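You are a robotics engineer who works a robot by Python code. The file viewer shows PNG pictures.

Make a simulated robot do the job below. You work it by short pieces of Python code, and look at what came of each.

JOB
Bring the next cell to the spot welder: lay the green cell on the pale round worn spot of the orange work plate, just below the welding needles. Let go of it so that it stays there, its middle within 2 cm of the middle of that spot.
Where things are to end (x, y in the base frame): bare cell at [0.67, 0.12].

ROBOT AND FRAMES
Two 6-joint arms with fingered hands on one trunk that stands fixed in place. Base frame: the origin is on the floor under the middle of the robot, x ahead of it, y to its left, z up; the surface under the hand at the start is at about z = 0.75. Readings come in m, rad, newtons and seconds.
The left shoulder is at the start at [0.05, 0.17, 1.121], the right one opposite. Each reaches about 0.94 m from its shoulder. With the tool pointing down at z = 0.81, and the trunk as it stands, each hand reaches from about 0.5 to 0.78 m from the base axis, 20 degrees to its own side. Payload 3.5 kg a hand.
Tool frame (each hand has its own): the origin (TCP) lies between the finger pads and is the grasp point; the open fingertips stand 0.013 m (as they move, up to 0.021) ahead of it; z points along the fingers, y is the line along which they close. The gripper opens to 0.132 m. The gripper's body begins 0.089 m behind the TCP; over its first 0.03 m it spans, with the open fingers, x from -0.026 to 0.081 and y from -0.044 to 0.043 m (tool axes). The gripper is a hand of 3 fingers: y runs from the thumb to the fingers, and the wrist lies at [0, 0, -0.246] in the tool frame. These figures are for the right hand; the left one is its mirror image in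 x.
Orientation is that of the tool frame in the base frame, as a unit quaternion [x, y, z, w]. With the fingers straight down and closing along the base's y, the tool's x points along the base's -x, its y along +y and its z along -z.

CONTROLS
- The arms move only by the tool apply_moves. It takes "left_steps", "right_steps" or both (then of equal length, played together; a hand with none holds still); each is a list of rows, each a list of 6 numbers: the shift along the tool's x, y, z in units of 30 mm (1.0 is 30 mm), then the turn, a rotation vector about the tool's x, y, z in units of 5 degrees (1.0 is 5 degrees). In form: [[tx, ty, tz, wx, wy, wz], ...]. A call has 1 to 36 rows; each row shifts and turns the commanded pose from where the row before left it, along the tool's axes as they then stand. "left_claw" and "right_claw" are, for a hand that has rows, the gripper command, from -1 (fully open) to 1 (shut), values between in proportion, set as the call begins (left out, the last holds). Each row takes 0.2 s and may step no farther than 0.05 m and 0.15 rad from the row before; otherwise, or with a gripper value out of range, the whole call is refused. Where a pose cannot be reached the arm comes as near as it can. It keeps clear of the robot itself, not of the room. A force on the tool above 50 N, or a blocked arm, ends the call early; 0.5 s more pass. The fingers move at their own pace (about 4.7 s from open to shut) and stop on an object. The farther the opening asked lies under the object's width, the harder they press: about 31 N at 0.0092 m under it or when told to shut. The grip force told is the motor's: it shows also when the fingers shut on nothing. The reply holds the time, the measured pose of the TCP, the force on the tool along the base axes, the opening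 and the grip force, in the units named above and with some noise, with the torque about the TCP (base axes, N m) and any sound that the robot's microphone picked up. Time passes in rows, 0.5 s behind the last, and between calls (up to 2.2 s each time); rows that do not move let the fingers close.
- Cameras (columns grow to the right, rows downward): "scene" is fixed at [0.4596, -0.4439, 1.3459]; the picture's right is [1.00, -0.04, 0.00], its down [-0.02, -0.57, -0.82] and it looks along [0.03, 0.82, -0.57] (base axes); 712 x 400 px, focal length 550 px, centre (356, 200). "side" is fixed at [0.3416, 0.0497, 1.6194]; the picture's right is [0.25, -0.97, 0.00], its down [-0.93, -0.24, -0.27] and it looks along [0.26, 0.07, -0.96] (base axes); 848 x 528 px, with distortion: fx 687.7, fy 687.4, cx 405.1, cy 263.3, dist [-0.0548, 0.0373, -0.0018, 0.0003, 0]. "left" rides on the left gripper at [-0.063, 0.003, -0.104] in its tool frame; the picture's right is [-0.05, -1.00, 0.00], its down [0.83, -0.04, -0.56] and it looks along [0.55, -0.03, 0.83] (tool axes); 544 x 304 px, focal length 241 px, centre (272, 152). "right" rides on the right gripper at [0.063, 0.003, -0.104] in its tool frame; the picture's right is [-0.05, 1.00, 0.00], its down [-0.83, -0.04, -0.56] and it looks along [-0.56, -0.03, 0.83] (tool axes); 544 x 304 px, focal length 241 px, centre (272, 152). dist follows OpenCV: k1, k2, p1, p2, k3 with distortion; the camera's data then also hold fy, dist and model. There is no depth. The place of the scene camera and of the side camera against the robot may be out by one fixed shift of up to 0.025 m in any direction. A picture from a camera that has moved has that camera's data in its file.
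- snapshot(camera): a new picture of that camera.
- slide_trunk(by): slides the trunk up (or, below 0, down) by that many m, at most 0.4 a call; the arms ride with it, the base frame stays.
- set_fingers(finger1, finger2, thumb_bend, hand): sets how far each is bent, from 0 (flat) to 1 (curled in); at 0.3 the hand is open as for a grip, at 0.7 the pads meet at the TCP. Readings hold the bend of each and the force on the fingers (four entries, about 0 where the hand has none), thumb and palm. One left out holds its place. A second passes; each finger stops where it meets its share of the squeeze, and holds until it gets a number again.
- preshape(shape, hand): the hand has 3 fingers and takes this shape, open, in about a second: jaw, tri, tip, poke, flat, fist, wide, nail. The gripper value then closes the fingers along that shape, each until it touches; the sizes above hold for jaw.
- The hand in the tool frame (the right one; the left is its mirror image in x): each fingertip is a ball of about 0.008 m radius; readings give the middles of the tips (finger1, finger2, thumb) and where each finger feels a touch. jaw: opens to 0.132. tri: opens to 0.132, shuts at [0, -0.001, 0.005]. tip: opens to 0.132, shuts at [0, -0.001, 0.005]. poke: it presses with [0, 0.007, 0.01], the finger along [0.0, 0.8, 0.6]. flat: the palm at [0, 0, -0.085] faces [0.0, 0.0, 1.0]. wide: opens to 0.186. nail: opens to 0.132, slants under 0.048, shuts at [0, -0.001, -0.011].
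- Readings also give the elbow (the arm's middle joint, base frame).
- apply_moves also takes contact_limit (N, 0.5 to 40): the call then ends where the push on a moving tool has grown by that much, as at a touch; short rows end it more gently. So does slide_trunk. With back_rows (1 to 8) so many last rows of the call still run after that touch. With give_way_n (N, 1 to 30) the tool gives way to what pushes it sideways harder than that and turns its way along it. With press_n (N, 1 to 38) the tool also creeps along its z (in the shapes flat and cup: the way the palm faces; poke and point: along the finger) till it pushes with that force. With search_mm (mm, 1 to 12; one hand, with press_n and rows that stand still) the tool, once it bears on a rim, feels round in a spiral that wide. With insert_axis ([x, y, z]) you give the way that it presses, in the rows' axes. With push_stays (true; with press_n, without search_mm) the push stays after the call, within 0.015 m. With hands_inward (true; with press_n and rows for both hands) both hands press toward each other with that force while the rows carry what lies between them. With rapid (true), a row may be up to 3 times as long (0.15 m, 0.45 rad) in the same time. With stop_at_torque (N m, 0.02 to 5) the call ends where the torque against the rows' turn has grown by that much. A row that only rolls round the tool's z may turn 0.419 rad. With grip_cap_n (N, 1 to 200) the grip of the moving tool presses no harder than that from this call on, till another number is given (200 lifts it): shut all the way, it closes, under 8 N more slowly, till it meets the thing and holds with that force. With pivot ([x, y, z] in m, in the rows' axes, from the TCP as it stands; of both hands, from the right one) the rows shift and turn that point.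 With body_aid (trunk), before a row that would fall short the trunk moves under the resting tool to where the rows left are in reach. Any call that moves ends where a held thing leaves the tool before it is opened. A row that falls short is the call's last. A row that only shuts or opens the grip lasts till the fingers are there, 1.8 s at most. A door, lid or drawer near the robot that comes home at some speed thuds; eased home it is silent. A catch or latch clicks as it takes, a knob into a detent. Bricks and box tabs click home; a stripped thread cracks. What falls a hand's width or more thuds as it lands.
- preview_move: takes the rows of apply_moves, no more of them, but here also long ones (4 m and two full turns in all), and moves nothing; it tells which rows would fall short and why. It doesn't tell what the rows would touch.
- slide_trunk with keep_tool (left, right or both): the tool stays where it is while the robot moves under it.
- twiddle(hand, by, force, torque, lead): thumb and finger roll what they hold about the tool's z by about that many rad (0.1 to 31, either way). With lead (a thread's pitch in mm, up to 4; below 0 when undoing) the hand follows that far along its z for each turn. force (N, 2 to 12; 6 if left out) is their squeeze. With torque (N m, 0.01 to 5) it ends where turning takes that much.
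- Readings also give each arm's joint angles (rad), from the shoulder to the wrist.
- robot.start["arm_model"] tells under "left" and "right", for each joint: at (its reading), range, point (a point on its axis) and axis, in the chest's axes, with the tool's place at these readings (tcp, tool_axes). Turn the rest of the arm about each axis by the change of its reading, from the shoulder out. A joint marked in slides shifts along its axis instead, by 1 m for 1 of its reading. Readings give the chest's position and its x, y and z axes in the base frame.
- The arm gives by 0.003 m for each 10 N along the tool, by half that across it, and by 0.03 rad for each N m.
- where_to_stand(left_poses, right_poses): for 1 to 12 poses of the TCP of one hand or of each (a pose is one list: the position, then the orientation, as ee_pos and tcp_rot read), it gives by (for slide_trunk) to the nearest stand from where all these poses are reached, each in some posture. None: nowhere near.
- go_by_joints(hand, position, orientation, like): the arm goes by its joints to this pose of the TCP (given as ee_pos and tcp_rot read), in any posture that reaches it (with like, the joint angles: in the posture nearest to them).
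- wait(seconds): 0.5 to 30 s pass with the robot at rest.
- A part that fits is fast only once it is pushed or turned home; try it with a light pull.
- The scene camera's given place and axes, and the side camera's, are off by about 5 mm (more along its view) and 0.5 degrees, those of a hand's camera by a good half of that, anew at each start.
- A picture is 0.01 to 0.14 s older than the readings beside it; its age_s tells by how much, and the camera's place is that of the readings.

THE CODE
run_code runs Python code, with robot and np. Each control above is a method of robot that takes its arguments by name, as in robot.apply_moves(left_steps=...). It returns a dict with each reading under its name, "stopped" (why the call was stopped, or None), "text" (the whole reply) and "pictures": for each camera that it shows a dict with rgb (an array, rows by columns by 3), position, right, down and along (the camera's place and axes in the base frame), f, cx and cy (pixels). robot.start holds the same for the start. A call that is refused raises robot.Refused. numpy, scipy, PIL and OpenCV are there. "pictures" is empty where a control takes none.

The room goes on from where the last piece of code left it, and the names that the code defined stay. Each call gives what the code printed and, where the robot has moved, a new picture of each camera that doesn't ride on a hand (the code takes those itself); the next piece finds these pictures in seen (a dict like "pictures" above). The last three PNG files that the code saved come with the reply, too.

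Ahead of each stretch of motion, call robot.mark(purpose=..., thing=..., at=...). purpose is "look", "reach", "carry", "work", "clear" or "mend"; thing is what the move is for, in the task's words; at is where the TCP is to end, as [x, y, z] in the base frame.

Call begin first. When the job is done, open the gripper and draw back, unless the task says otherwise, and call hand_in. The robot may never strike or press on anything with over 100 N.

Request:
begin()

```text
The code runs in /workdir/runs/start0.
clock: 0.0
left_ee_pos: [0.5765, 0.3434, 1.0793]
left_tcp_rot: [0.0, 1.0, 0.001, 0.0]
left_wrist_force: [0.6, -0.4, 0.3]
left_moment: [0.05, 0.0, 0.01]
left_finger_gap: 0.1318
left_finger_force: 0.1
left_shape: jaw
left_bend: [0.3, 0.3, 0.3]
left_finger forces: [0.0, 0.1, 0.0, 0.0, 0.1, 0.1]
left_fingertips: [[-0.0124, 0.074, 0.0046], [0.0125, 0.0737, 0.005], [-0.0003, -0.0749, 0.0035]]
left_joint angles: [0.319, 1.929, 0.0, 0.169, -0.002, -1.927, 1.251]
left_elbow: [0.4845, 0.3148, 1.2924]
right_ee_pos: [0.5901, -0.0964, 1.0578]
right_tcp_rot: [-0.001, 1.0, 0.0, -0.001]
right_wrist_force: [0.9, 0.6, 0.3]
right_moment: [0.0, -0.02, -0.02]
right_finger_gap: 0.132
right_finger_force: 0.0
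right_shape: jaw
right_bend: [0.3, 0.3, 0.3]
right_finger forces: [0.0, 0.1, 0.0, 0.0, 0.1, 0.1]
right_fingertips: [[0.0121, 0.0742, 0.0048], [-0.0124, 0.074, 0.0047], [-0.0001, -0.0754, 0.0038]]
right_joint angles: [-0.134, 1.899, 0.0, 0.154, 0.0, -1.899, -1.436]
right_elbow: [0.4934, -0.1084, 1.272]
trunk travel left (down, up): [-0.606, 0.104]
chest position: [0.001, 0.0012, 1.1212]
chest axes: [[1.0, 0.0, -0.001], [0.0, 1.0, -0.0003], [0.001, 0.0003, 1.0]]
at 0 s; pictures: scene, side
```

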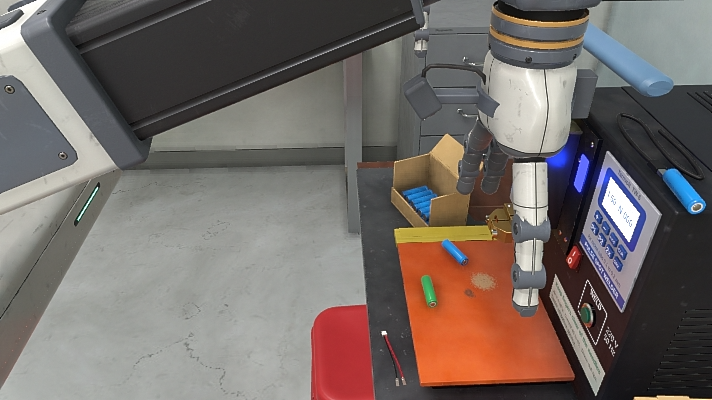

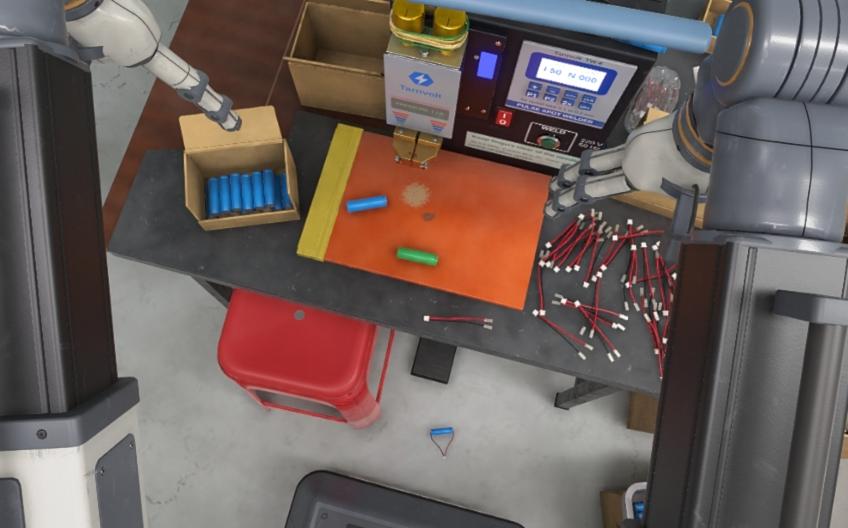

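```python
from PIL import Image
import cv2
S=robot.start
print(S.keys())
P=S['pictures']
for k,p in P.items():
    print(k,{a:b for a,b in p.items() if a!='rgb'})
def crop(p,box,s,name):
    im=Image.fromarray(np.asarray(p['rgb']).astype(np.uint8)).crop(box)
    im=im.resize((im.width*s,im.height*s),Image.BICUBIC); im.save(name)
crop(P['scene'],(380,160,600,400),4,'a.png')
crop(P['side'],(310,80,560,320),4,'b.png')
print(S['arm_model'])
```

```text
dict_keys(['stopped', 'text', 'clock', 'left_ee_pos', 'left_tcp_rot', 'left_wrist_force', 'left_moment', 'left_finger_gap', 'left_finger_force', 'left_shape', 'left_bend', 'left_finger forces', 'left_fingertips', 'left_joint angles', 'left_elbow', 'right_ee_pos', 'right_tcp_rot', 'right_wrist_force', 'right_moment', 'right_finger_gap', 'right_finger_force', 'right_shape', 'right_bend', 'right_finger forces', 'right_fingertips', 'right_joint angles', 'right_elbow', 'trunk travel left (down, up)', 'chest position', 'chest axes', 'pictures', 'arm_model'])
scene {'position': array([ 0.4596, -0.4439,  1.3459]), 'right': array([ 0.9992, -0.0407,  0.    ]), 'down': array([-0.0234, -0.574 , -0.8185]), 'along': array([ 0.0333,  0.8178, -0.5745]), 'f': 549.5, 'cx': 356.0, 'cy': 200.0, 'age_s': 0.077}
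right {'position': array([ 0.5276, -0.0931,  1.1647]), 'right': array([ 5.180e-02,  9.986e-01, -1.000e-04]), 'down': array([ 0.8311, -0.0431,  0.5546]), 'along': array([ 0.5538, -0.0288, -0.8322]), 'f': 240.9, 'cx': 272.0, 'cy': 152.0, 'age_s': 0.034}
left {'position': array([0.6384, 0.3476, 1.1835]), 'right': array([ 5.200e-02, -9.986e-01,  2.000e-04]), 'down': array([-0.8317, -0.0433,  0.5536]), 'along': array([-0.5529, -0.029 , -0.8328]), 'f': 240.9, 'cx': 272.0, 'cy': 152.0, 'age_s': 0.027}
side {'position': array([0.3416, 0.0497, 1.6194]), 'right': array([ 0.2537, -0.9673,  0.    ]), 'down': array([-0.9306, -0.244 , -0.2729]), 'along': array([ 0.2639,  0.0692, -0.9621]), 'f': 687.7, 'cx': 405.1, 'cy': 263.3, 'fy': 687.4, 'dist': array([-0.0548,  0.0373, -0.0018,  0.0003,  0.    ]), 'model': 'radial', 'age_s': 0.055}
{'left': {'at': [0.31887, 1.92929, 0.0, 0.16982, -0.00122, -1.92754, 1.25175], 'range': [[-1.8675, 1.8675], [0.66323, 2.40855], [0.0, 0.0], [0.0, 0.27925], [-2.86234, 2.86234], [-2.00713, 2.00713], [-3.00197, 3.00197]], 'point': [[0.049, 0.1697, -0.1291], [0.0489, 0.1696, 0.0009], [0.3156, 0.2577, 0.1064], [0.4843, 0.3134, 0.1732], [0.4843, 0.3134, 0.1732], [0.5732, 0.3428, 0.2083], [0.5733, 0.3429, 0.1433]], 'axis': [[-0.001, -0.0003, 1.0], [0.3135, -0.9496, 0.0], [0.0, 0.0, 0.0], [0.8889, 0.2935, 0.3518], [-0.8889, -0.2935, -0.3518], [0.314, -0.9494, -0.0012], [-0.0021, -0.002, 1.0]], 'slides': [False, False, False, True, False, False, False], 'tcp': [0.5737, 0.3433, -0.038], 'tool_axes': [[-1.0, -0.0004, -0.0021], [-0.0004, 1.0, 0.002], [0.0021, 0.002, -1.0]]}, 'right': {'at': [-0.13474, 1.89839, 0.0, 0.15341, 0.0, -1.89839, -1.43606], 'range': [[-1.8675, 1.8675], [0.66323, 2.40855], [0.0, 0.0], [0.0, 0.27925], [-2.86234, 2.86234], [-2.00713, 2.00713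], [-3.00197, 3.00197]], 'point': [[0.049, -0.1703, -0.1293], [0.0489, -0.1704, 0.0007], [0.3303, -0.1322, 0.0976], [0.493, -0.1102, 0.1535], [0.493, -0.1102, 0.1535], [0.5868, -0.0975, 0.1858], [0.5868, -0.0975, 0.1208]], 'axis': [[0.001, 0.0003, -1.0], [0.1343, -0.9909, -0.0002], [0.0, 0.0, 0.0], [0.9379, 0.1271, 0.3227], [0.9379, 0.1271, 0.3227], [0.1343, -0.9909, -0.0002], [0.001, 0.0003, -1.0]], 'slides': [False, False, False, True, False, False, False], 'tcp': [0.587, -0.0974, -0.0606], 'tool_axes': [[-1.0, 0.0, -0.001], [0.0, 1.0, 0.0003], [0.001, 0.0003, -1.0]]}}
at 0 s; pictures: a.png, b.png
```

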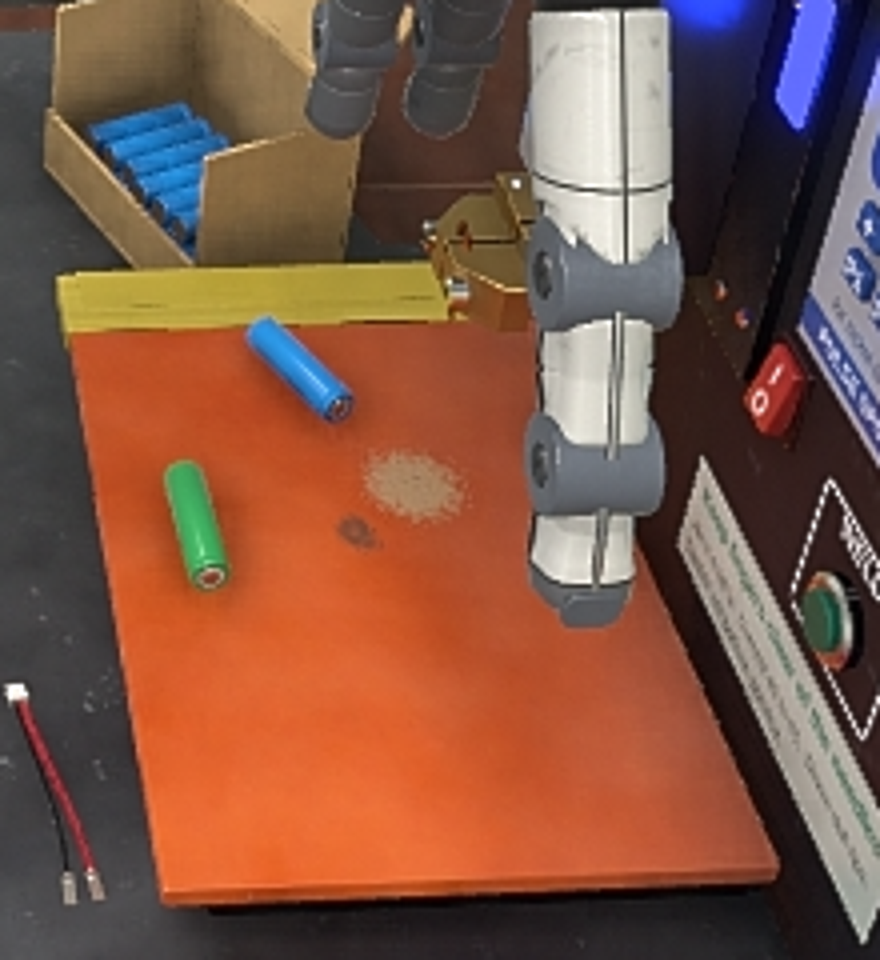

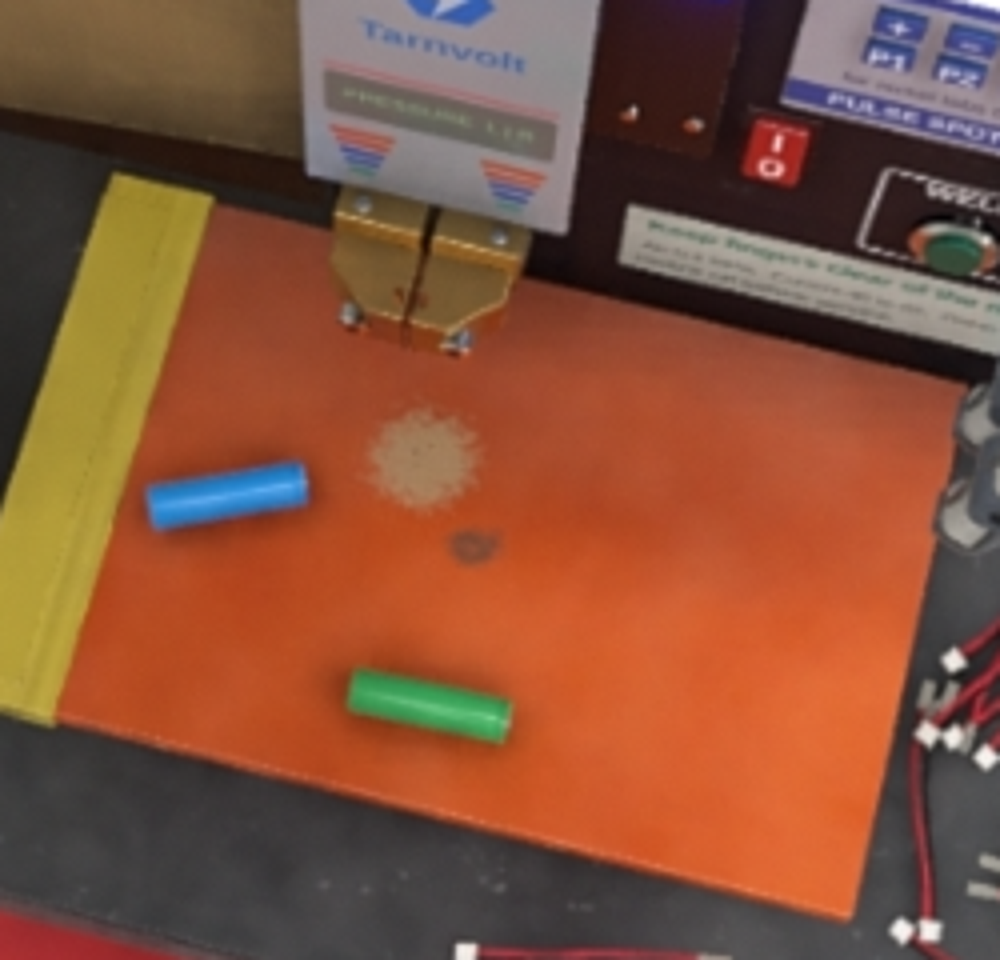

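```python
def ray(p,u,v):
    fx=p['f']; fy=p.get('fy',fx)
    if 'dist' in p:
        K=np.array([[fx,0,p['cx']],[0,fy,p['cy']],[0,0,1]])
        x,y=cv2.undistortPoints(np.array([[[u,v]]],float),K,np.array(p['dist'],float))[0,0]
    else: x,y=(u-p['cx'])/fx,(v-p['cy'])/fy
    d=np.array(p['along'])+x*np.array(p['right'])+y*np.array(p['down'])
    return np.array(p['position']),d/np.linalg.norm(d)
def tri(*obs):
    A=np.zeros((3,3));b=np.zeros(3);R=[]
    for p,u,v in obs:
        o,d=ray(p,u,v);M=np.eye(3)-np.outer(d,d);A+=M;b+=M@o;R.append((o,M))
    X=np.linalg.solve(A,b)
    return X.round(4),[round(float(np.linalg.norm(M@(X-o))),4) for o,M in R]
def onz(p,u,v,z):
    o,d=ray(p,u,v);return (o+d*(z-o[2])/d[2]).round(4)
def proj(p,X):
    d=np.array(X)-p['position'];x,y,z=d@p['right'],d@p['down'],d@p['along'];x/=z;y/=z
    if 'dist' in p:
        k1,k2,p1,p2,k3=p['dist'];r=x*x+y*y;c=1+k1*r+k2*r*r+k3*r**3
        x,y=x*c+2*p1*x*y+p2*(r+2*x*x),y*c+p1*(r+2*y*y)+2*p2*x*y
    return np.array([p['cx']+p['f']*x,p['cy']+p.get('fy',p['f'])*y])
sc=lambda u,v:(P['scene'],380+u/4,160+v/4)
sd=lambda u,v:(P['side'],310+u/4,80+v/4)
for n,a,b in [('spot',(413,485),(424,459)),('dark',(356,532),(472,547)),('green',(196,524),(430,706)),('green -y end',(211,575),(510,724)),('blue',(300,368),(228,496)),('blue end',(339,407),(306,482)),('corner fr',(163,893),(851,917)),('corner br',(778,868),(968,385)),('corner fl',(72,337),(57,718)),('screw r',(457,291),(457,343)),('screw l',(430,232),(350,316)),('top screw l',(516,183),(362,205)),('weldbtn',(822,618),(951,255)),('switch',(772,390),(776,152))]:
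    print(n,tri(sc(*a),sd(*b)))
crop(P['right'],(0,0,544,304),2,'a.png');crop(P['left'],(0,0,544,304),2,'b.png');crop(P['side'],(330,0,680,220),4,'c.png')
```

```text
spot (array([0.6595, 0.118 , 0.8045]), [0.0032, 0.0032])
dark (array([0.6347, 0.0961, 0.8042]), [0.0032, 0.0032])
green (array([0.5787, 0.0956, 0.8109]), [0.003, 0.003])
green -y end (array([0.5795, 0.0705, 0.8119]), [0.0034, 0.0034])
blue (array([0.629 , 0.1737, 0.8123]), [0.0033, 0.0033])
blue end (array([0.6392, 0.1512, 0.8126]), [0.003, 0.003])
corner fr (array([ 0.5491, -0.0445,  0.8004]), [0.0027, 0.0027])
corner br (array([ 0.73  , -0.0449,  0.8023]), [0.0036, 0.0036])
corner fl (array([0.548 , 0.2068, 0.8027]), [0.003, 0.003])
screw r (array([0.6596, 0.1098, 0.8985]), [0.003, 0.003])
screw l (array([0.6589, 0.1413, 0.8992]), [0.0023, 0.0023])
top screw l (array([0.6858, 0.1446, 0.9161]), [0.0028, 0.0028])
weldbtn (array([ 0.7314, -0.0228,  0.8837]), [0.004, 0.004])
switch (array([0.7313, 0.035 , 0.9182]), [0.0034, 0.0034])
at 0 s; pictures: a.png, b.png, c.png
```

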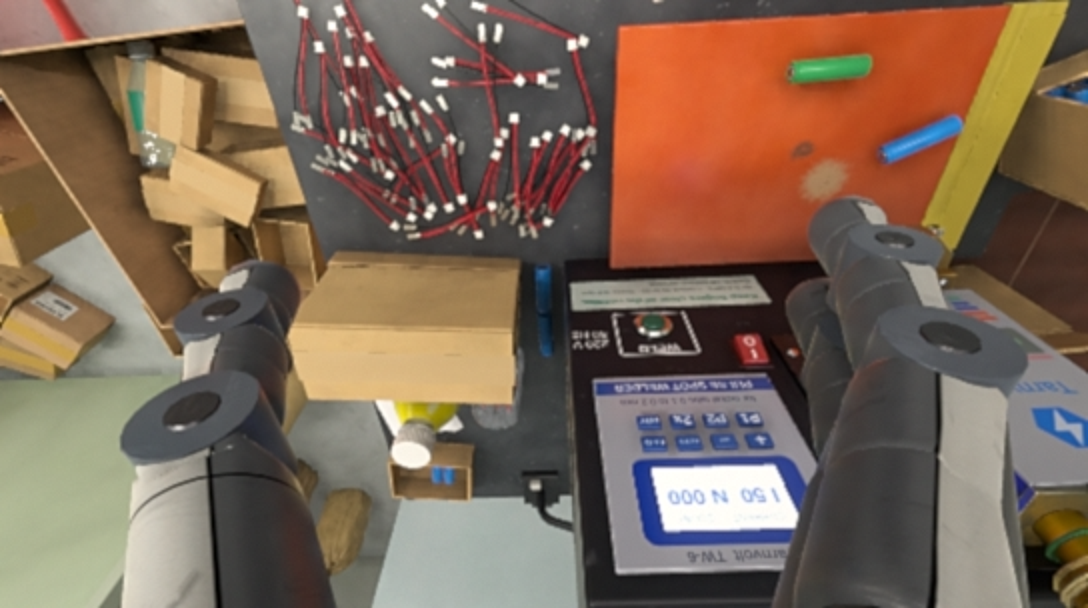

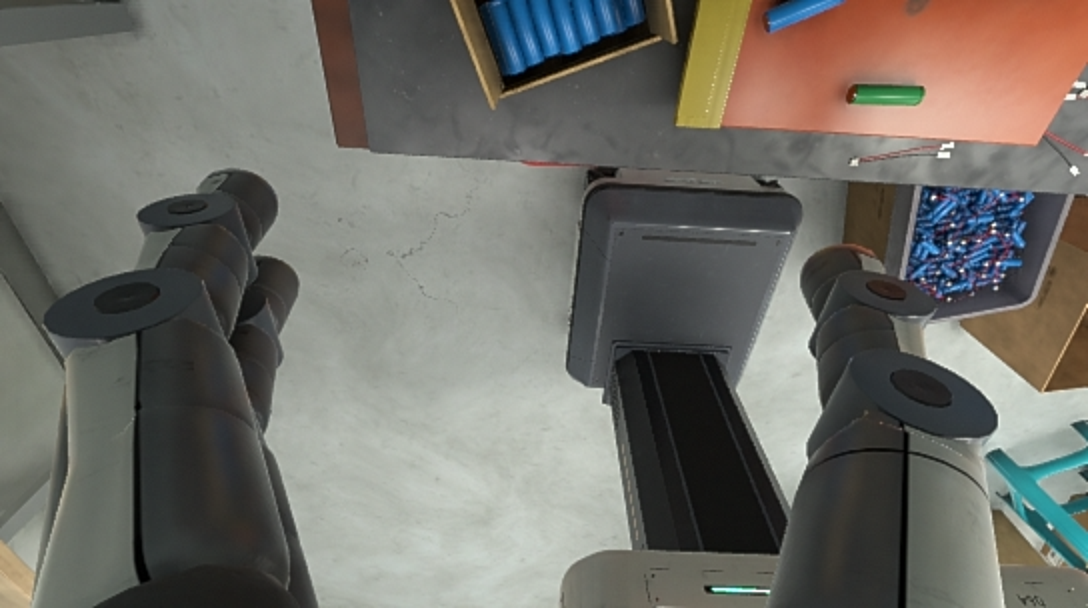

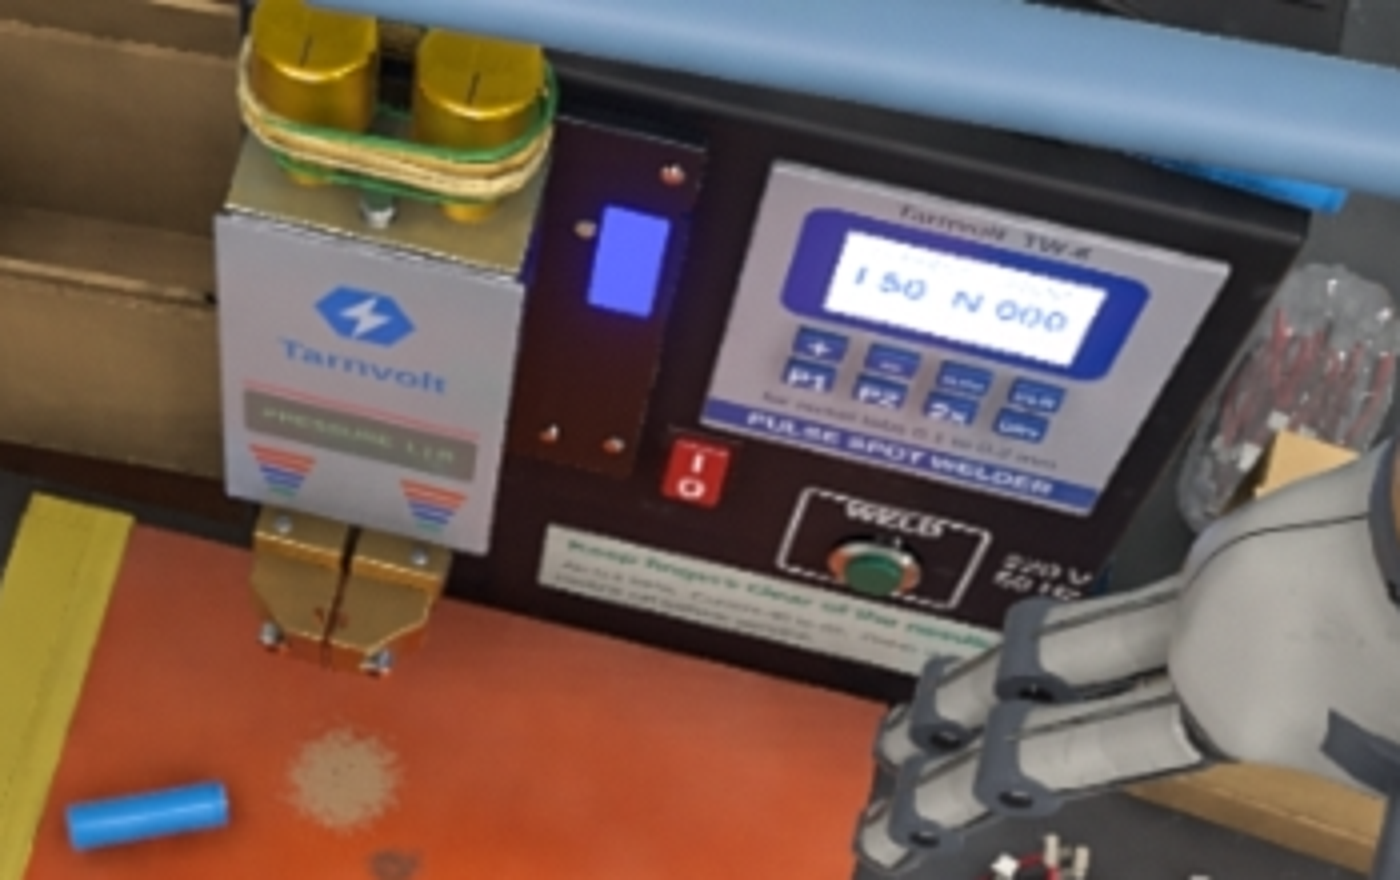

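```python
rr=lambda u,v:(P['right'],u/2,v/2)
ll=lambda u,v:(P['left'],u/2,v/2)
for n,a,b in [('green',(830,69),(886,95)),('corner fr',(619,26),(1038,144)),('corner fl',(1010,5),(722,127)),('dark',(802,150),(916,5)),('blue +y end',(958,123),(772,22))]:
    print(n,tri(rr(*a),ll(*b)))
for z in (0.79,0.8,0.81):
    print(z,'spot',onz(*rr(825,180),z),'green',onz(*rr(830,69),z+.007),onz(*ll(886,95),z+.007))
def avg(cam,n=8):
    L=[robot.snapshot(camera=cam)['pictures'][cam] for i in range(n)]
    p=dict(L[0]);p['rgb']=np.mean([l['rgb'] for l in L],0);return p
A={c:avg(c,6) for c in ('scene','side','right')}
crop(A['scene'],(460,185,540,305),8,'a.png');crop(A['right'],(380,10,544,180),6,'b.png');crop(A['side'],(380,110,460,280),6,'c.png')
```

```text
green (array([0.5848, 0.096 , 0.8085]), [0.0007, 0.0007])
corner fr (array([ 0.5538, -0.0451,  0.7992]), [0.0001, 0.0001])
corner fl (array([0.5544, 0.206 , 0.7998]), [0.0005, 0.0005])
dark (array([0.6406, 0.095 , 0.7998]), [0.0012, 0.0012])
blue +y end (array([0.6249, 0.1943, 0.811 ]), [0.0001, 0.0001])
0.79 spot [0.6698 0.1239 0.79  ] green [0.5873 0.102  0.797 ] [0.5825 0.0885 0.797 ]
0.8 spot [0.666  0.1181 0.8   ] green [0.5857 0.0967 0.807 ] [0.5839 0.0952 0.807 ]
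0.81 spot [0.6622 0.1123 0.81  ] green [0.5841 0.0913 0.817 ] [0.5854 0.1019 0.817 ]
at 0 s; pictures: a.png, b.png, c.png
```

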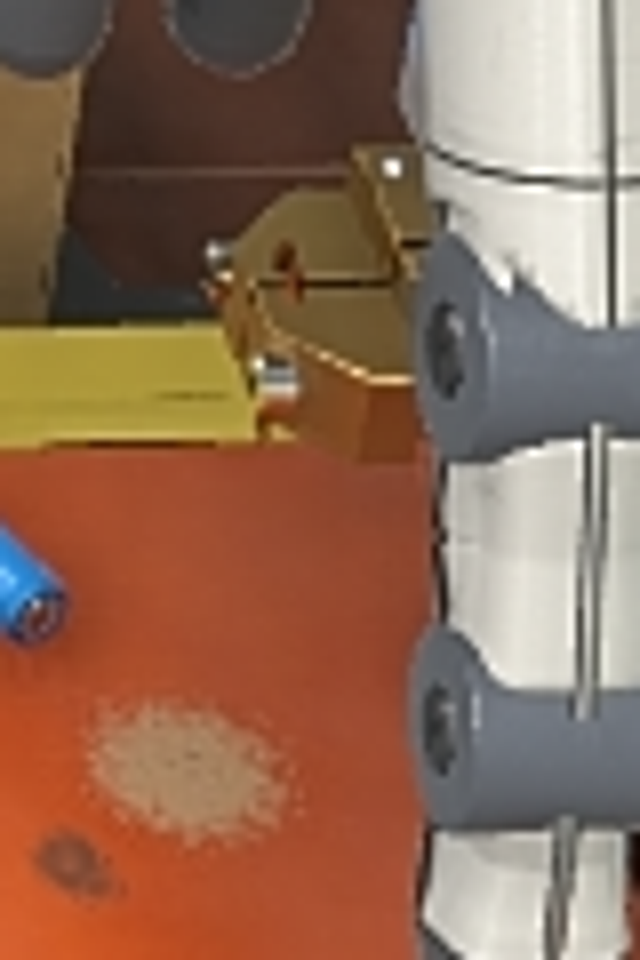

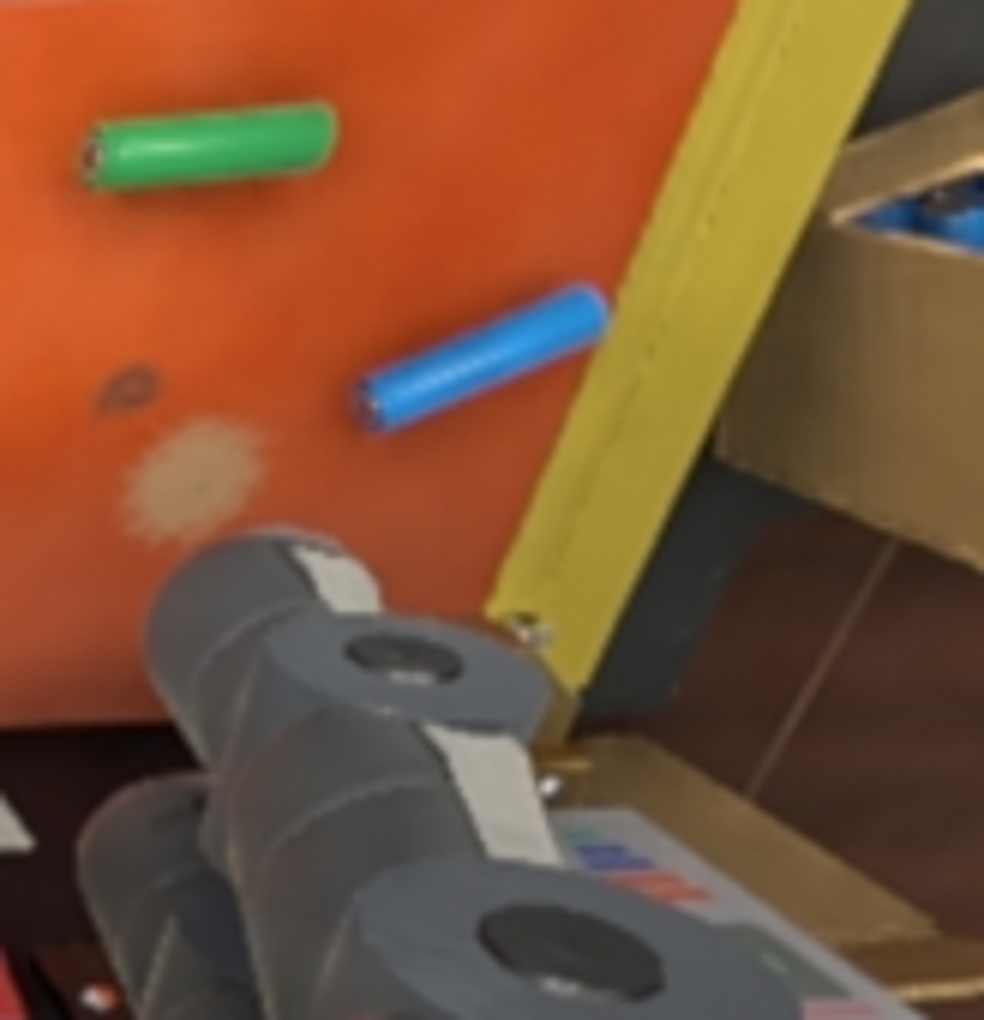

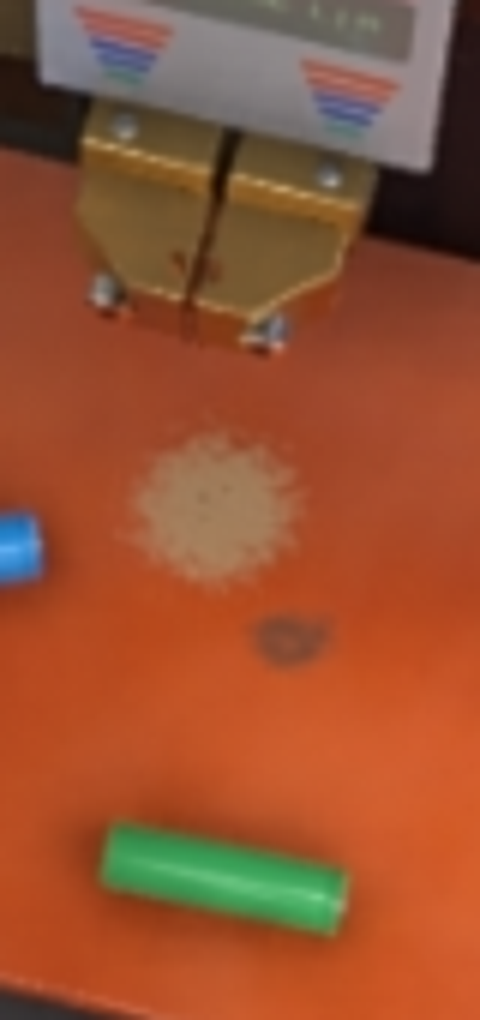

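```python
from scipy.spatial.transform import Rotation as Rot, Slerp
from scipy.optimize import least_squares
def gmask(p):
    im=np.asarray(p['rgb']).astype(np.float32)
    im=cv2.resize(im,None,fx=4,fy=4,interpolation=cv2.INTER_CUBIC)
    return ((im[...,1]-im[...,0]>0)&(im[...,1]-im[...,2]>18)).astype(np.uint8)
def cellfit(p,guess,z=0.807):
    m=gmask(p);n,lab,st,ce=cv2.connectedComponentsWithStats(m)
    g=proj(p,guess)*4
    k=min([i for i in range(1,n) if st[i,4]>600],key=lambda i:np.linalg.norm(ce[i]-g))
    c=max(cv2.findContours((lab==k).astype(np.uint8),cv2.RETR_EXTERNAL,cv2.CHAIN_APPROX_NONE)[0],key=len)[:,0]
    X=np.array([onz(p,(u+.5)/4,(v+.5)/4,z)[:2] for u,v in c])
    return cv2.minAreaRect((X*1000).astype(np.float32))
for k in P: print(k,cellfit(P[k],[.585,.096,.807]))
off=np.array([.006,0,-.003])
# head front face corners from side + right cameras
s2=lambda u,v:(P['side'],330+u/4,v/4)
print('head bottom-left',tri(s2(228,494),(A['right'],380+632/6,10+810/6)))
print('head top-right',tri(s2(522,280),rr(1035,487)))
print('logo',tri(s2(364,316),rr(1062,428)))
print('screw l',tri(sd(350,316),(A['right'],380+528/6,10+632/6)))
def onx(p,u,v,x):
    o,d=ray(p,u,v);return (o+d*(x-o[0])/d[0]).round(4)
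for uv in [(228,494),(487,553),(522,280),(217,213)]: print(onx(*s2(*uv),0.68))
print('needle tops',tri((A['scene'],460+288/8,185+262/8),(A['side'],380+181/6,110+262/6)))
print('brass corner',tri((A['scene'],460+368/8,185+380/8),(A['side'],380+338/6,110+272/6)))
print('brass bottom',onx(A['scene'],460+358/8,185+460/8,0.678), [proj(A['scene'],[.678,.098,z]).round(1) for z in (.9,.89,.88,.87)])
# tube
o1,d1=ray(P['side'],500,10);_,d2=ray(P['side'],700,36);nn=np.cross(d1,d2)
for uv in [(590,38),(655,84)]:
    o,d=ray(P['scene'],*uv);print('tube',o+d*((o1-o)@nn)/(d@nn))
R0=Rot.from_quat(S['right_tcp_rot']);p0=np.array(S['right_ee_pos'])
def tool_onx(p,u,v,x,R,t):
    o,d=ray(p,u,v);o=R.inv().apply(o-t);d=R.inv().apply(d);return (o+d*(x-o[0])/d[0]).round(4)
for uv,x in [((192,408),.012),((217,311),.012),((950,338),.024),((893,239),.023)]: print(tool_onx(*rr(*uv),x,R0,p0))
print(R0.inv().apply(P['right']['position']-p0))
crop(A['scene'],(390,0,690,330),3,'a.png')
```

```text
scene ((582.7379150390625, 102.58341979980469), (14.199468612670898, 57.84125900268555), 2.0880203247070312)
right ((585.794189453125, 97.26094818115234), (13.783880233764648, 52.82196044921875), 2.0601108074188232)
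left ((583.7327270507812, 92.47940063476562), (14.273239135742188, 51.48997116088867), 2.0045690536499023)
side ((576.9827880859375, 95.97196960449219), (14.328559875488281, 49.84426498413086), 2.405970335006714)
head bottom-left (array([0.6949, 0.162 , 0.9113]), [0.004, 0.004])
head top-right (array([0.6962, 0.0874, 1.049 ]), [0.0021, 0.0021])
logo (array([0.6968, 0.1245, 1.0189]), [0.0037, 0.0037])
screw l (array([0.6638, 0.1421, 0.8909]), [0.0036, 0.0036])
[0.68   0.1591 0.9326]
[0.68   0.0857 0.9342]
[0.68   0.0867 1.0716]
[0.68   0.1581 1.0704]
needle tops (array([0.665 , 0.1279, 0.9092]), [0.0029, 0.0029])
brass corner (array([0.6712, 0.099 , 0.9072]), [0.0026, 0.0026])
brass bottom [0.678  0.1075 0.8846] [array([508.6, 238. ]), array([507.3, 244. ]), array([506.1, 249.9]), array([504.9, 255.7])]
tube [ 0.66490612 -0.01640657  1.19900916]
tube [ 0.67689702 -0.1015536   1.19589846]
[ 0.012  -0.0527 -0.0549]
[ 0.012  -0.0642 -0.0282]
[ 0.024   0.0509 -0.0603]
[ 0.023   0.061  -0.0322]
[ 0.06270695  0.00342521 -0.10677479]
at 0 s; pictures: a.png
```

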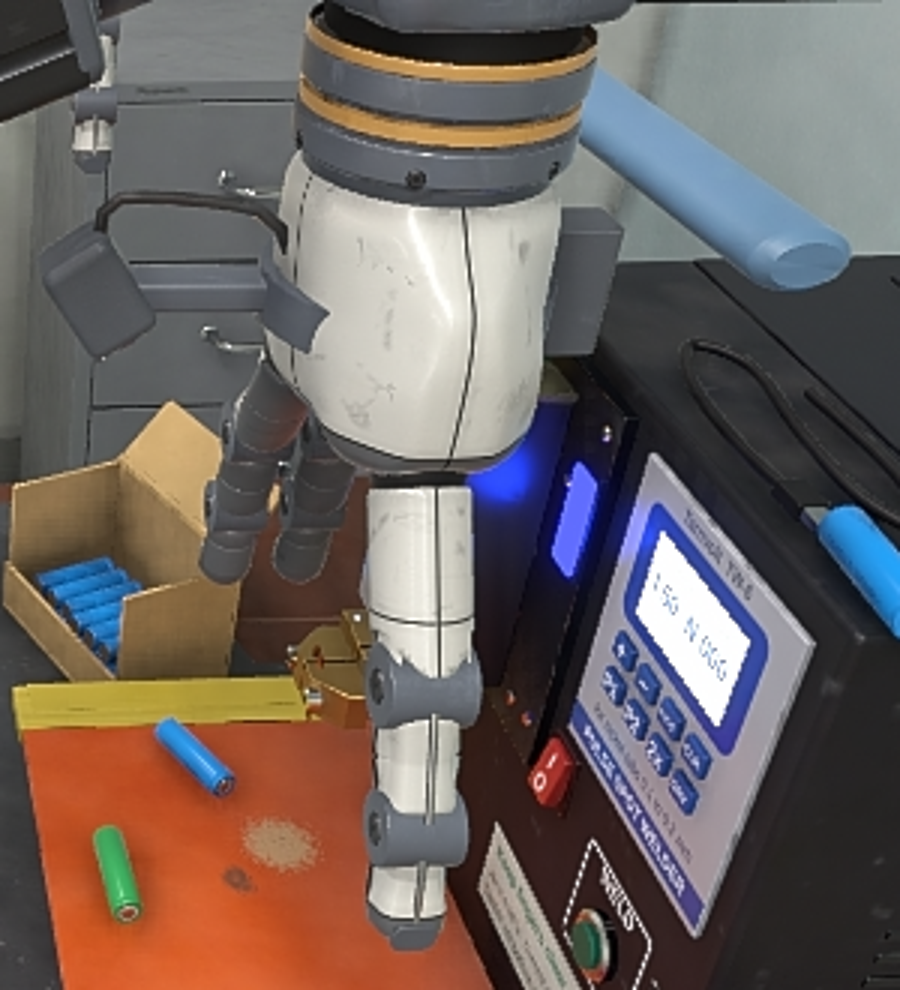

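```python
def grip_R(az,th,yaw=23.6):
    # u: tool direction that points along the cell (and up), n: pinch line
    a=np.radians(yaw);u=np.array([-np.cos(a),np.sin(a),0]);n=np.array([np.sin(a),np.cos(a),0]);z=np.array([0,0,1.])
    az,th=np.radians([az,th]);h=np.array([np.cos(az),np.sin(az),0]);up=np.array([0,0,1.])
    Z=h*np.sin(th)-up*np.cos(th);U=h*np.cos(th)+up*np.sin(th);N=np.cross(up,h)
    return Rot.from_matrix(np.c_[U,N,Z]@np.c_[u,n,z].T)
def hand_pts():
    pts=[]
    for x,s in ((.012,1),(-.012,1),(0,-1)):
        J=np.array([[x,s*.035,-.085],[x,s*.043,-.053],[x,s*.036,-.023],[x,s*.019,.009]])
        for i,r in enumerate((.012,.012,.010)):
            for t in np.linspace(0,1,6): pts.append([*(J[i]*(1-t)+J[i+1]*t),r if i<2 else .011-.003*t])
    for x in np.linspace(-.028,.028,5):
        for y in np.linspace(-.045,.045,9):
            for z in np.linspace(-.085,-.14,6): pts.append([x,y,z,0])
    for z in np.linspace(-.14,-.246,8): pts.append([0,0,z,.036 if z>-.19 else .06])
    for y in (-.02,.02):
        for z in (-.089,-.12): pts.append([.081,y,z,0])
    return np.array(pts)
H=hand_pts()
OB={'brass':([.661,.105,.878],[.72,.147,.905]),'brass2':([.675,.097,.878],[.72,.153,.92]),'needle':([.664,.117,.86],[.676,.131,.88]),'head':([.688,.085,.91],[.74,.162,1.1]),'front':([.728,-.07,.75],[.9,.2,1.07])}
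def clear(p,R):
    W=R.apply(H[:,:3])+p;out={}
    for k,(lo,hi) in OB.items():
        out[k]=round(float((np.linalg.norm(np.maximum(0,np.maximum(np.array(lo)-W,W-np.array(hi))),axis=1)-H[:,3]).min()),4)
    return out
PIN=np.array([.006,-.0005,.0075])
for az in (25,45,60,75,92):
    for th in (35,40,45):
        R=grip_R(az,th);p=np.array([.666,.118,.81])-R.apply(PIN)
        print(az,th,clear(p,R))
def rows_from(p,R,poses):
    rows=[]
    for q,Q in poses:
        rows.append([*(R.inv().apply(q-p)/.03),*((R.inv()*Q).as_rotvec()/np.radians(5))]);p,R=q,Q
    return np.array(rows).tolist()
Rg=grip_R(92,41);pg=np.array([.585,.095,.81])-Rg.apply(PIN)
Rp=grip_R(65,41);pp=np.array([.666,.118,.81])-Rp.apply(PIN)
print(robot.preview_move(right_steps=rows_from(p0,R0,[(pg+[0,-.03,.06],Rg),(pg,Rg),(pg+[0,0,.02],Rg),(pp+[0,0,.01],Rp),(pp,Rp)]))['text'])
print(np.degrees((R0.inv()*Rg).magnitude()))
```

```text
25 35 {'brass': 0.0006, 'brass2': 0.0123, 'needle': 0.0031, 'head': 0.0403, 'front': 0.0397}
25 40 {'brass': 0.0044, 'brass2': 0.0158, 'needle': 0.0032, 'head': 0.0452, 'front': 0.0408}
25 45 {'brass': 0.0085, 'brass2': 0.0189, 'needle': 0.0034, 'head': 0.0498, 'front': 0.042}
45 35 {'brass': 0.0074, 'brass2': 0.0196, 'needle': 0.0052, 'head': 0.0293, 'front': 0.0408}
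45 40 {'brass': 0.0107, 'brass2': 0.0221, 'needle': 0.0054, 'head': 0.0367, 'front': 0.0407}
45 45 {'brass': 0.0135, 'brass2': 0.0246, 'needle': 0.0064, 'head': 0.0444, 'front': 0.0405}
60 35 {'brass': 0.01, 'brass2': 0.0146, 'needle': 0.0075, 'head': 0.0201, 'front': 0.0321}
60 40 {'brass': 0.0139, 'brass2': 0.0224, 'needle': 0.0081, 'head': 0.0272, 'front': 0.0329}
60 45 {'brass': 0.016, 'brass2': 0.0278, 'needle': 0.0095, 'head': 0.0349, 'front': 0.0336}
75 35 {'brass': 0.0094, 'brass2': 0.0095, 'needle': 0.0105, 'head': 0.0119, 'front': 0.0204}
75 40 {'brass': 0.0154, 'brass2': 0.0175, 'needle': 0.0112, 'head': 0.0185, 'front': 0.0222}
75 45 {'brass': 0.0169, 'brass2': 0.0248, 'needle': 0.0121, 'head': 0.0263, 'front': 0.0232}
92 35 {'brass': 0.0084, 'brass2': 0.0059, 'needle': 0.0135, 'head': 0.0035, 'front': -0.0049}
92 40 {'brass': 0.014, 'brass2': 0.012, 'needle': 0.0133, 'head': 0.0117, 'front': -0.0055}
92 45 {'brass': 0.0147, 'brass2': 0.0195, 'needle': 0.0131, 'head': 0.0174, 'front': -0.0061}
every row is in reach
right fingertips at the last pose, as now bent (base frame): [[0.608, 0.162, 0.829], [0.624, 0.173, 0.844], [0.72, 0.069, 0.799]]
78.38223397886743
at 0 s; pictures: scene, side
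```

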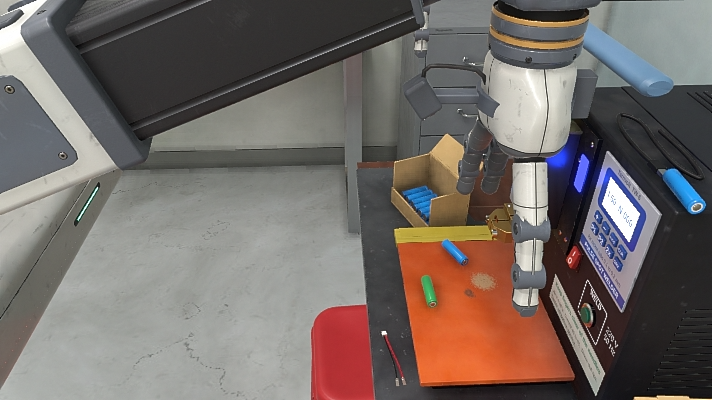

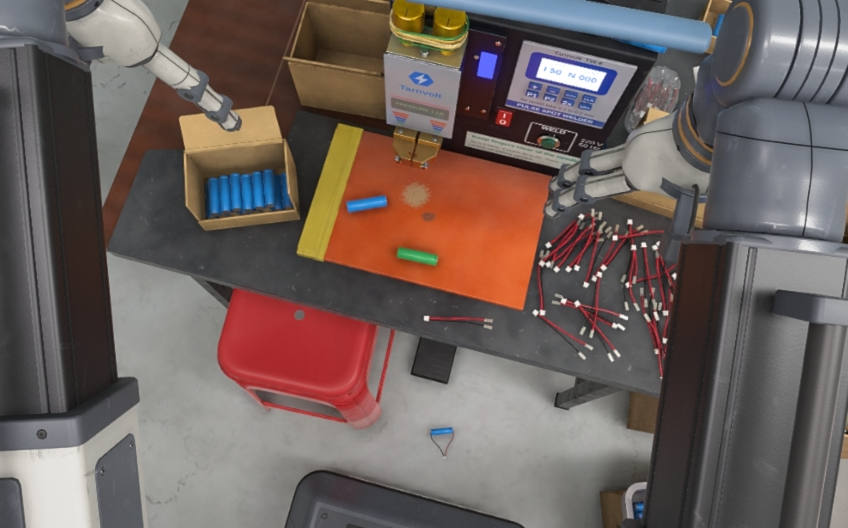

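```python
def ease(n):
    t=np.arange(1,n+1)/n;return t*t*(3-2*t)
cmd_p,cmd_R=p0.copy(),R0
pre=pg+np.array([0,-.018,.04])
sl=Slerp([0,1],Rot.concatenate([R0,Rg]))
mid=pre+np.array([0,-.06,.11])
poses=[((1-s)**2*p0+2*s*(1-s)*mid+s*s*pre,sl(s)) for s in ease(20)]
robot.mark(purpose='reach',thing='green cell',at=pg.tolist())
r=robot.apply_moves(right_steps=rows_from(cmd_p,cmd_R,poses),right_claw=0.6)
cmd_p,cmd_R=poses[-1]
print(r['text']);print(pre,Rg.as_quat())
h1=avg('right',3);crop(h1,(0,0,544,304),2,'a.png')
```

```text
clock: 5.0
left_ee_pos: [0.5766, 0.3434, 1.0794]
left_tcp_rot: [0.0, 1.0, 0.001, 0.0]
left_wrist_force: [0.5, -0.2, -0.2]
left_moment: [0.03, 0.05, -0.02]
left_finger_gap: 0.1318
left_finger_force: 0.0
left_shape: jaw
left_bend: [0.3, 0.3, 0.3]
left_finger forces: [0.0, 0.1, 0.0, 0.0, 0.1, 0.0]
left_fingertips: [[-0.0124, 0.074, 0.0046], [0.0125, 0.0737, 0.005], [-0.0003, -0.0749, 0.0035]]
left_joint angles: [0.319, 1.929, 0.0, 0.171, -0.002, -1.929, 1.251]
left_elbow: [0.4845, 0.3148, 1.2924]
right_ee_pos: [0.5843, 0.0751, 0.8609]
right_tcp_rot: [-0.525, 0.776, 0.294, 0.187]
right_wrist_force: [0.6, -0.3, -0.2]
right_moment: [0.0, 0.02, 0.01]
right_finger_gap: 0.0244
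right_finger_force: 0.1
right_shape: jaw
right_bend: [0.62, 0.62, 0.62]
right_finger forces: [0.0, 0.0, 0.1, 0.0, 0.0, 0.0]
right_fingertips: [[0.0122, 0.021, 0.0055], [-0.0121, 0.0208, 0.0068], [0.0007, -0.022, 0.0034]]
right_joint angles: [-0.155, 1.44, 0.0, 0.131, 0.721, -1.388, -2.726]
right_elbow: [0.4912, -0.1047, 1.0623]
right joints allow a turn about the tool's z of: [5.585, -0.175]
trunk travel left (down, up): [-0.606, 0.104]
chest position: [0.001, 0.0012, 1.1212]
chest axes: [[1.0, 0.0, -0.0009], [0.0, 1.0, -0.0004], [0.0009, 0.0004, 1.0]]
[0.58696436 0.07644838 0.85939878] [-0.52648787  0.77470337  0.29634309  0.18661721]
at 5 s; pictures: scene, side, a.png
```

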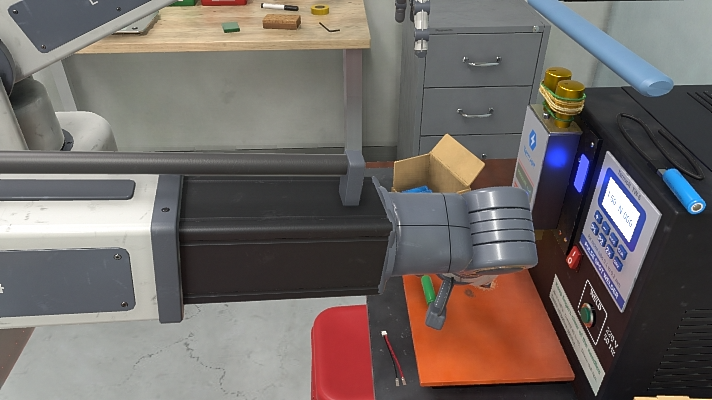

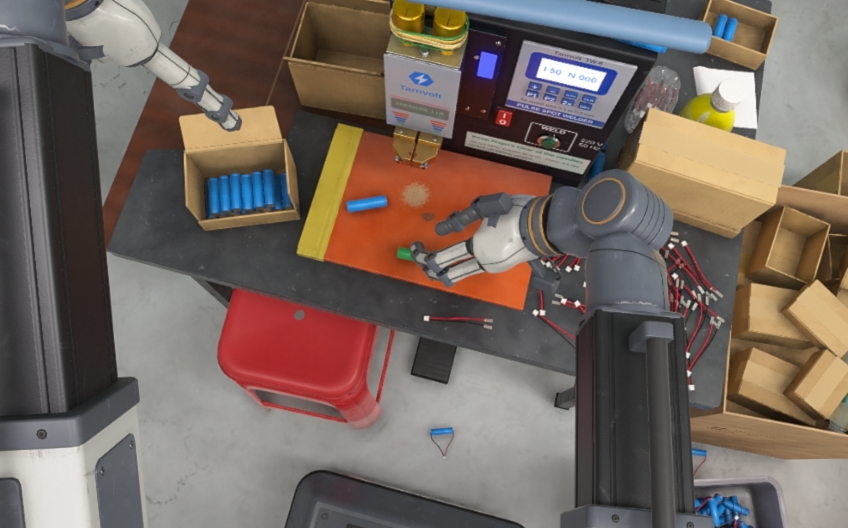

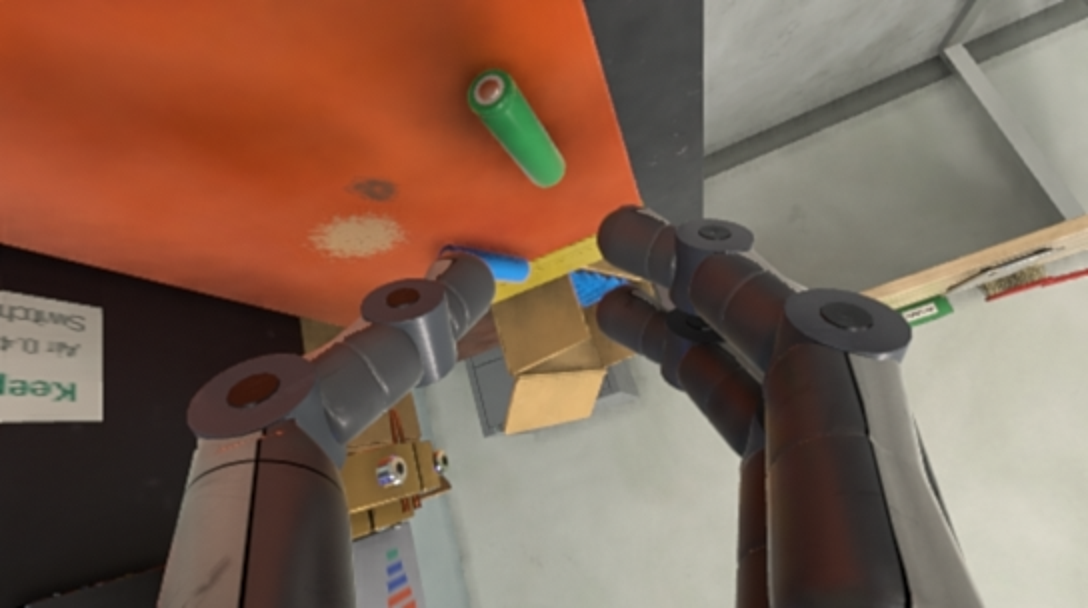

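```python
hh=lambda u,v:(h1,u/2,v/2)
print('cell end',tri(hh(488,90),(A['right'],380+94/6,10+156/6)),onz(*hh(488,90),.807))
print('spot',tri(hh(358,236),(A['right'],380+195/6,10+482/6)),onz(*hh(358,236),.8))
print('dark',tri(hh(374,189),(A['right'],380+130/6,10+388/6)),onz(*hh(374,189),.8))
print('screw r',tri(hh(392,471),sd(457,343)))
def ony(p,u,v,y):
    o,d=ray(p,u,v);return (o+d*(y-o[1])/d[1]).round(4)
print('needle tip',ony(*hh(393,412),.124),'brass bottom',ony(*hh(380,447),.102))
def overlay(p,r,cells,box,s,name):
    im=Image.fromarray(np.asarray(p['rgb']).astype(np.uint8)).crop(box);im=np.array(im.resize((im.width*s,im.height*s),Image.BICUBIC))
    f=lambda X:tuple(int(round(a)) for a in (proj(p,X)-np.array(box[:2]))*s)
    R=Rot.from_quat(r['right_tcp_rot']);t=np.array(r['right_ee_pos'])
    for tip in r['right_fingertips']:
        X=R.apply(tip)+t;d=(X-p['position'])@p['along'];cv2.circle(im,f(X),int(.008*p['f']/d*s),(255,255,0),1)
    for c,az in cells:
        h=np.array([np.cos(np.radians(az)),np.sin(np.radians(az)),0]);n=np.cross([0,0,1],h)
        for e in (-1,1):
            pts=[f(np.array(c)+e*.025*h+.007*(np.cos(a)*n+np.sin(a)*np.array([0,0,1]))) for a in np.linspace(0,6.28,24)]
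            cv2.polylines(im,[np.array(pts)],True,(255,255,255),1)
    Image.fromarray(im).save(name)
overlay(h1,r,[([.585,.095,.807],92)],(170,20,370,180),5,'a.png')
overlay(seen['side'],r,[([.585,.095,.807],92)],(380,170,540,300),6,'b.png')
crop(h1,(160,170,250,290),8,'c.png')
Rm=Rot.from_quat(r['right_tcp_rot']);print(Rm.inv().apply(h1['position']-np.array(r['right_ee_pos'])))
print(Rm.apply(r['right_fingertips']))
```

```text
cell end (array([0.5846, 0.0719, 0.8054]), [0.0019, 0.0019]) [0.5823 0.0701 0.807 ]
spot (array([0.6677, 0.1228, 0.7937]), [0.0016, 0.0016]) [0.6604 0.1147 0.8   ]
dark (array([0.6413, 0.0985, 0.7957]), [0.0016, 0.0016]) [0.6368 0.094  0.8   ]
screw r (array([0.6605, 0.1097, 0.8914]), [0.0012, 0.0012])
needle tip [0.6667 0.124  0.87  ] brass bottom [0.6592 0.102  0.884 ]
[ 0.06042164  0.00278052 -0.10448308]
[[-0.02415249  0.00076779 -0.00601313]
 [-0.01479829  0.01870315  0.00751617]
 [ 0.02003311 -0.00432971 -0.00871655]]
at 5 s; pictures: a.png, b.png, c.png
```

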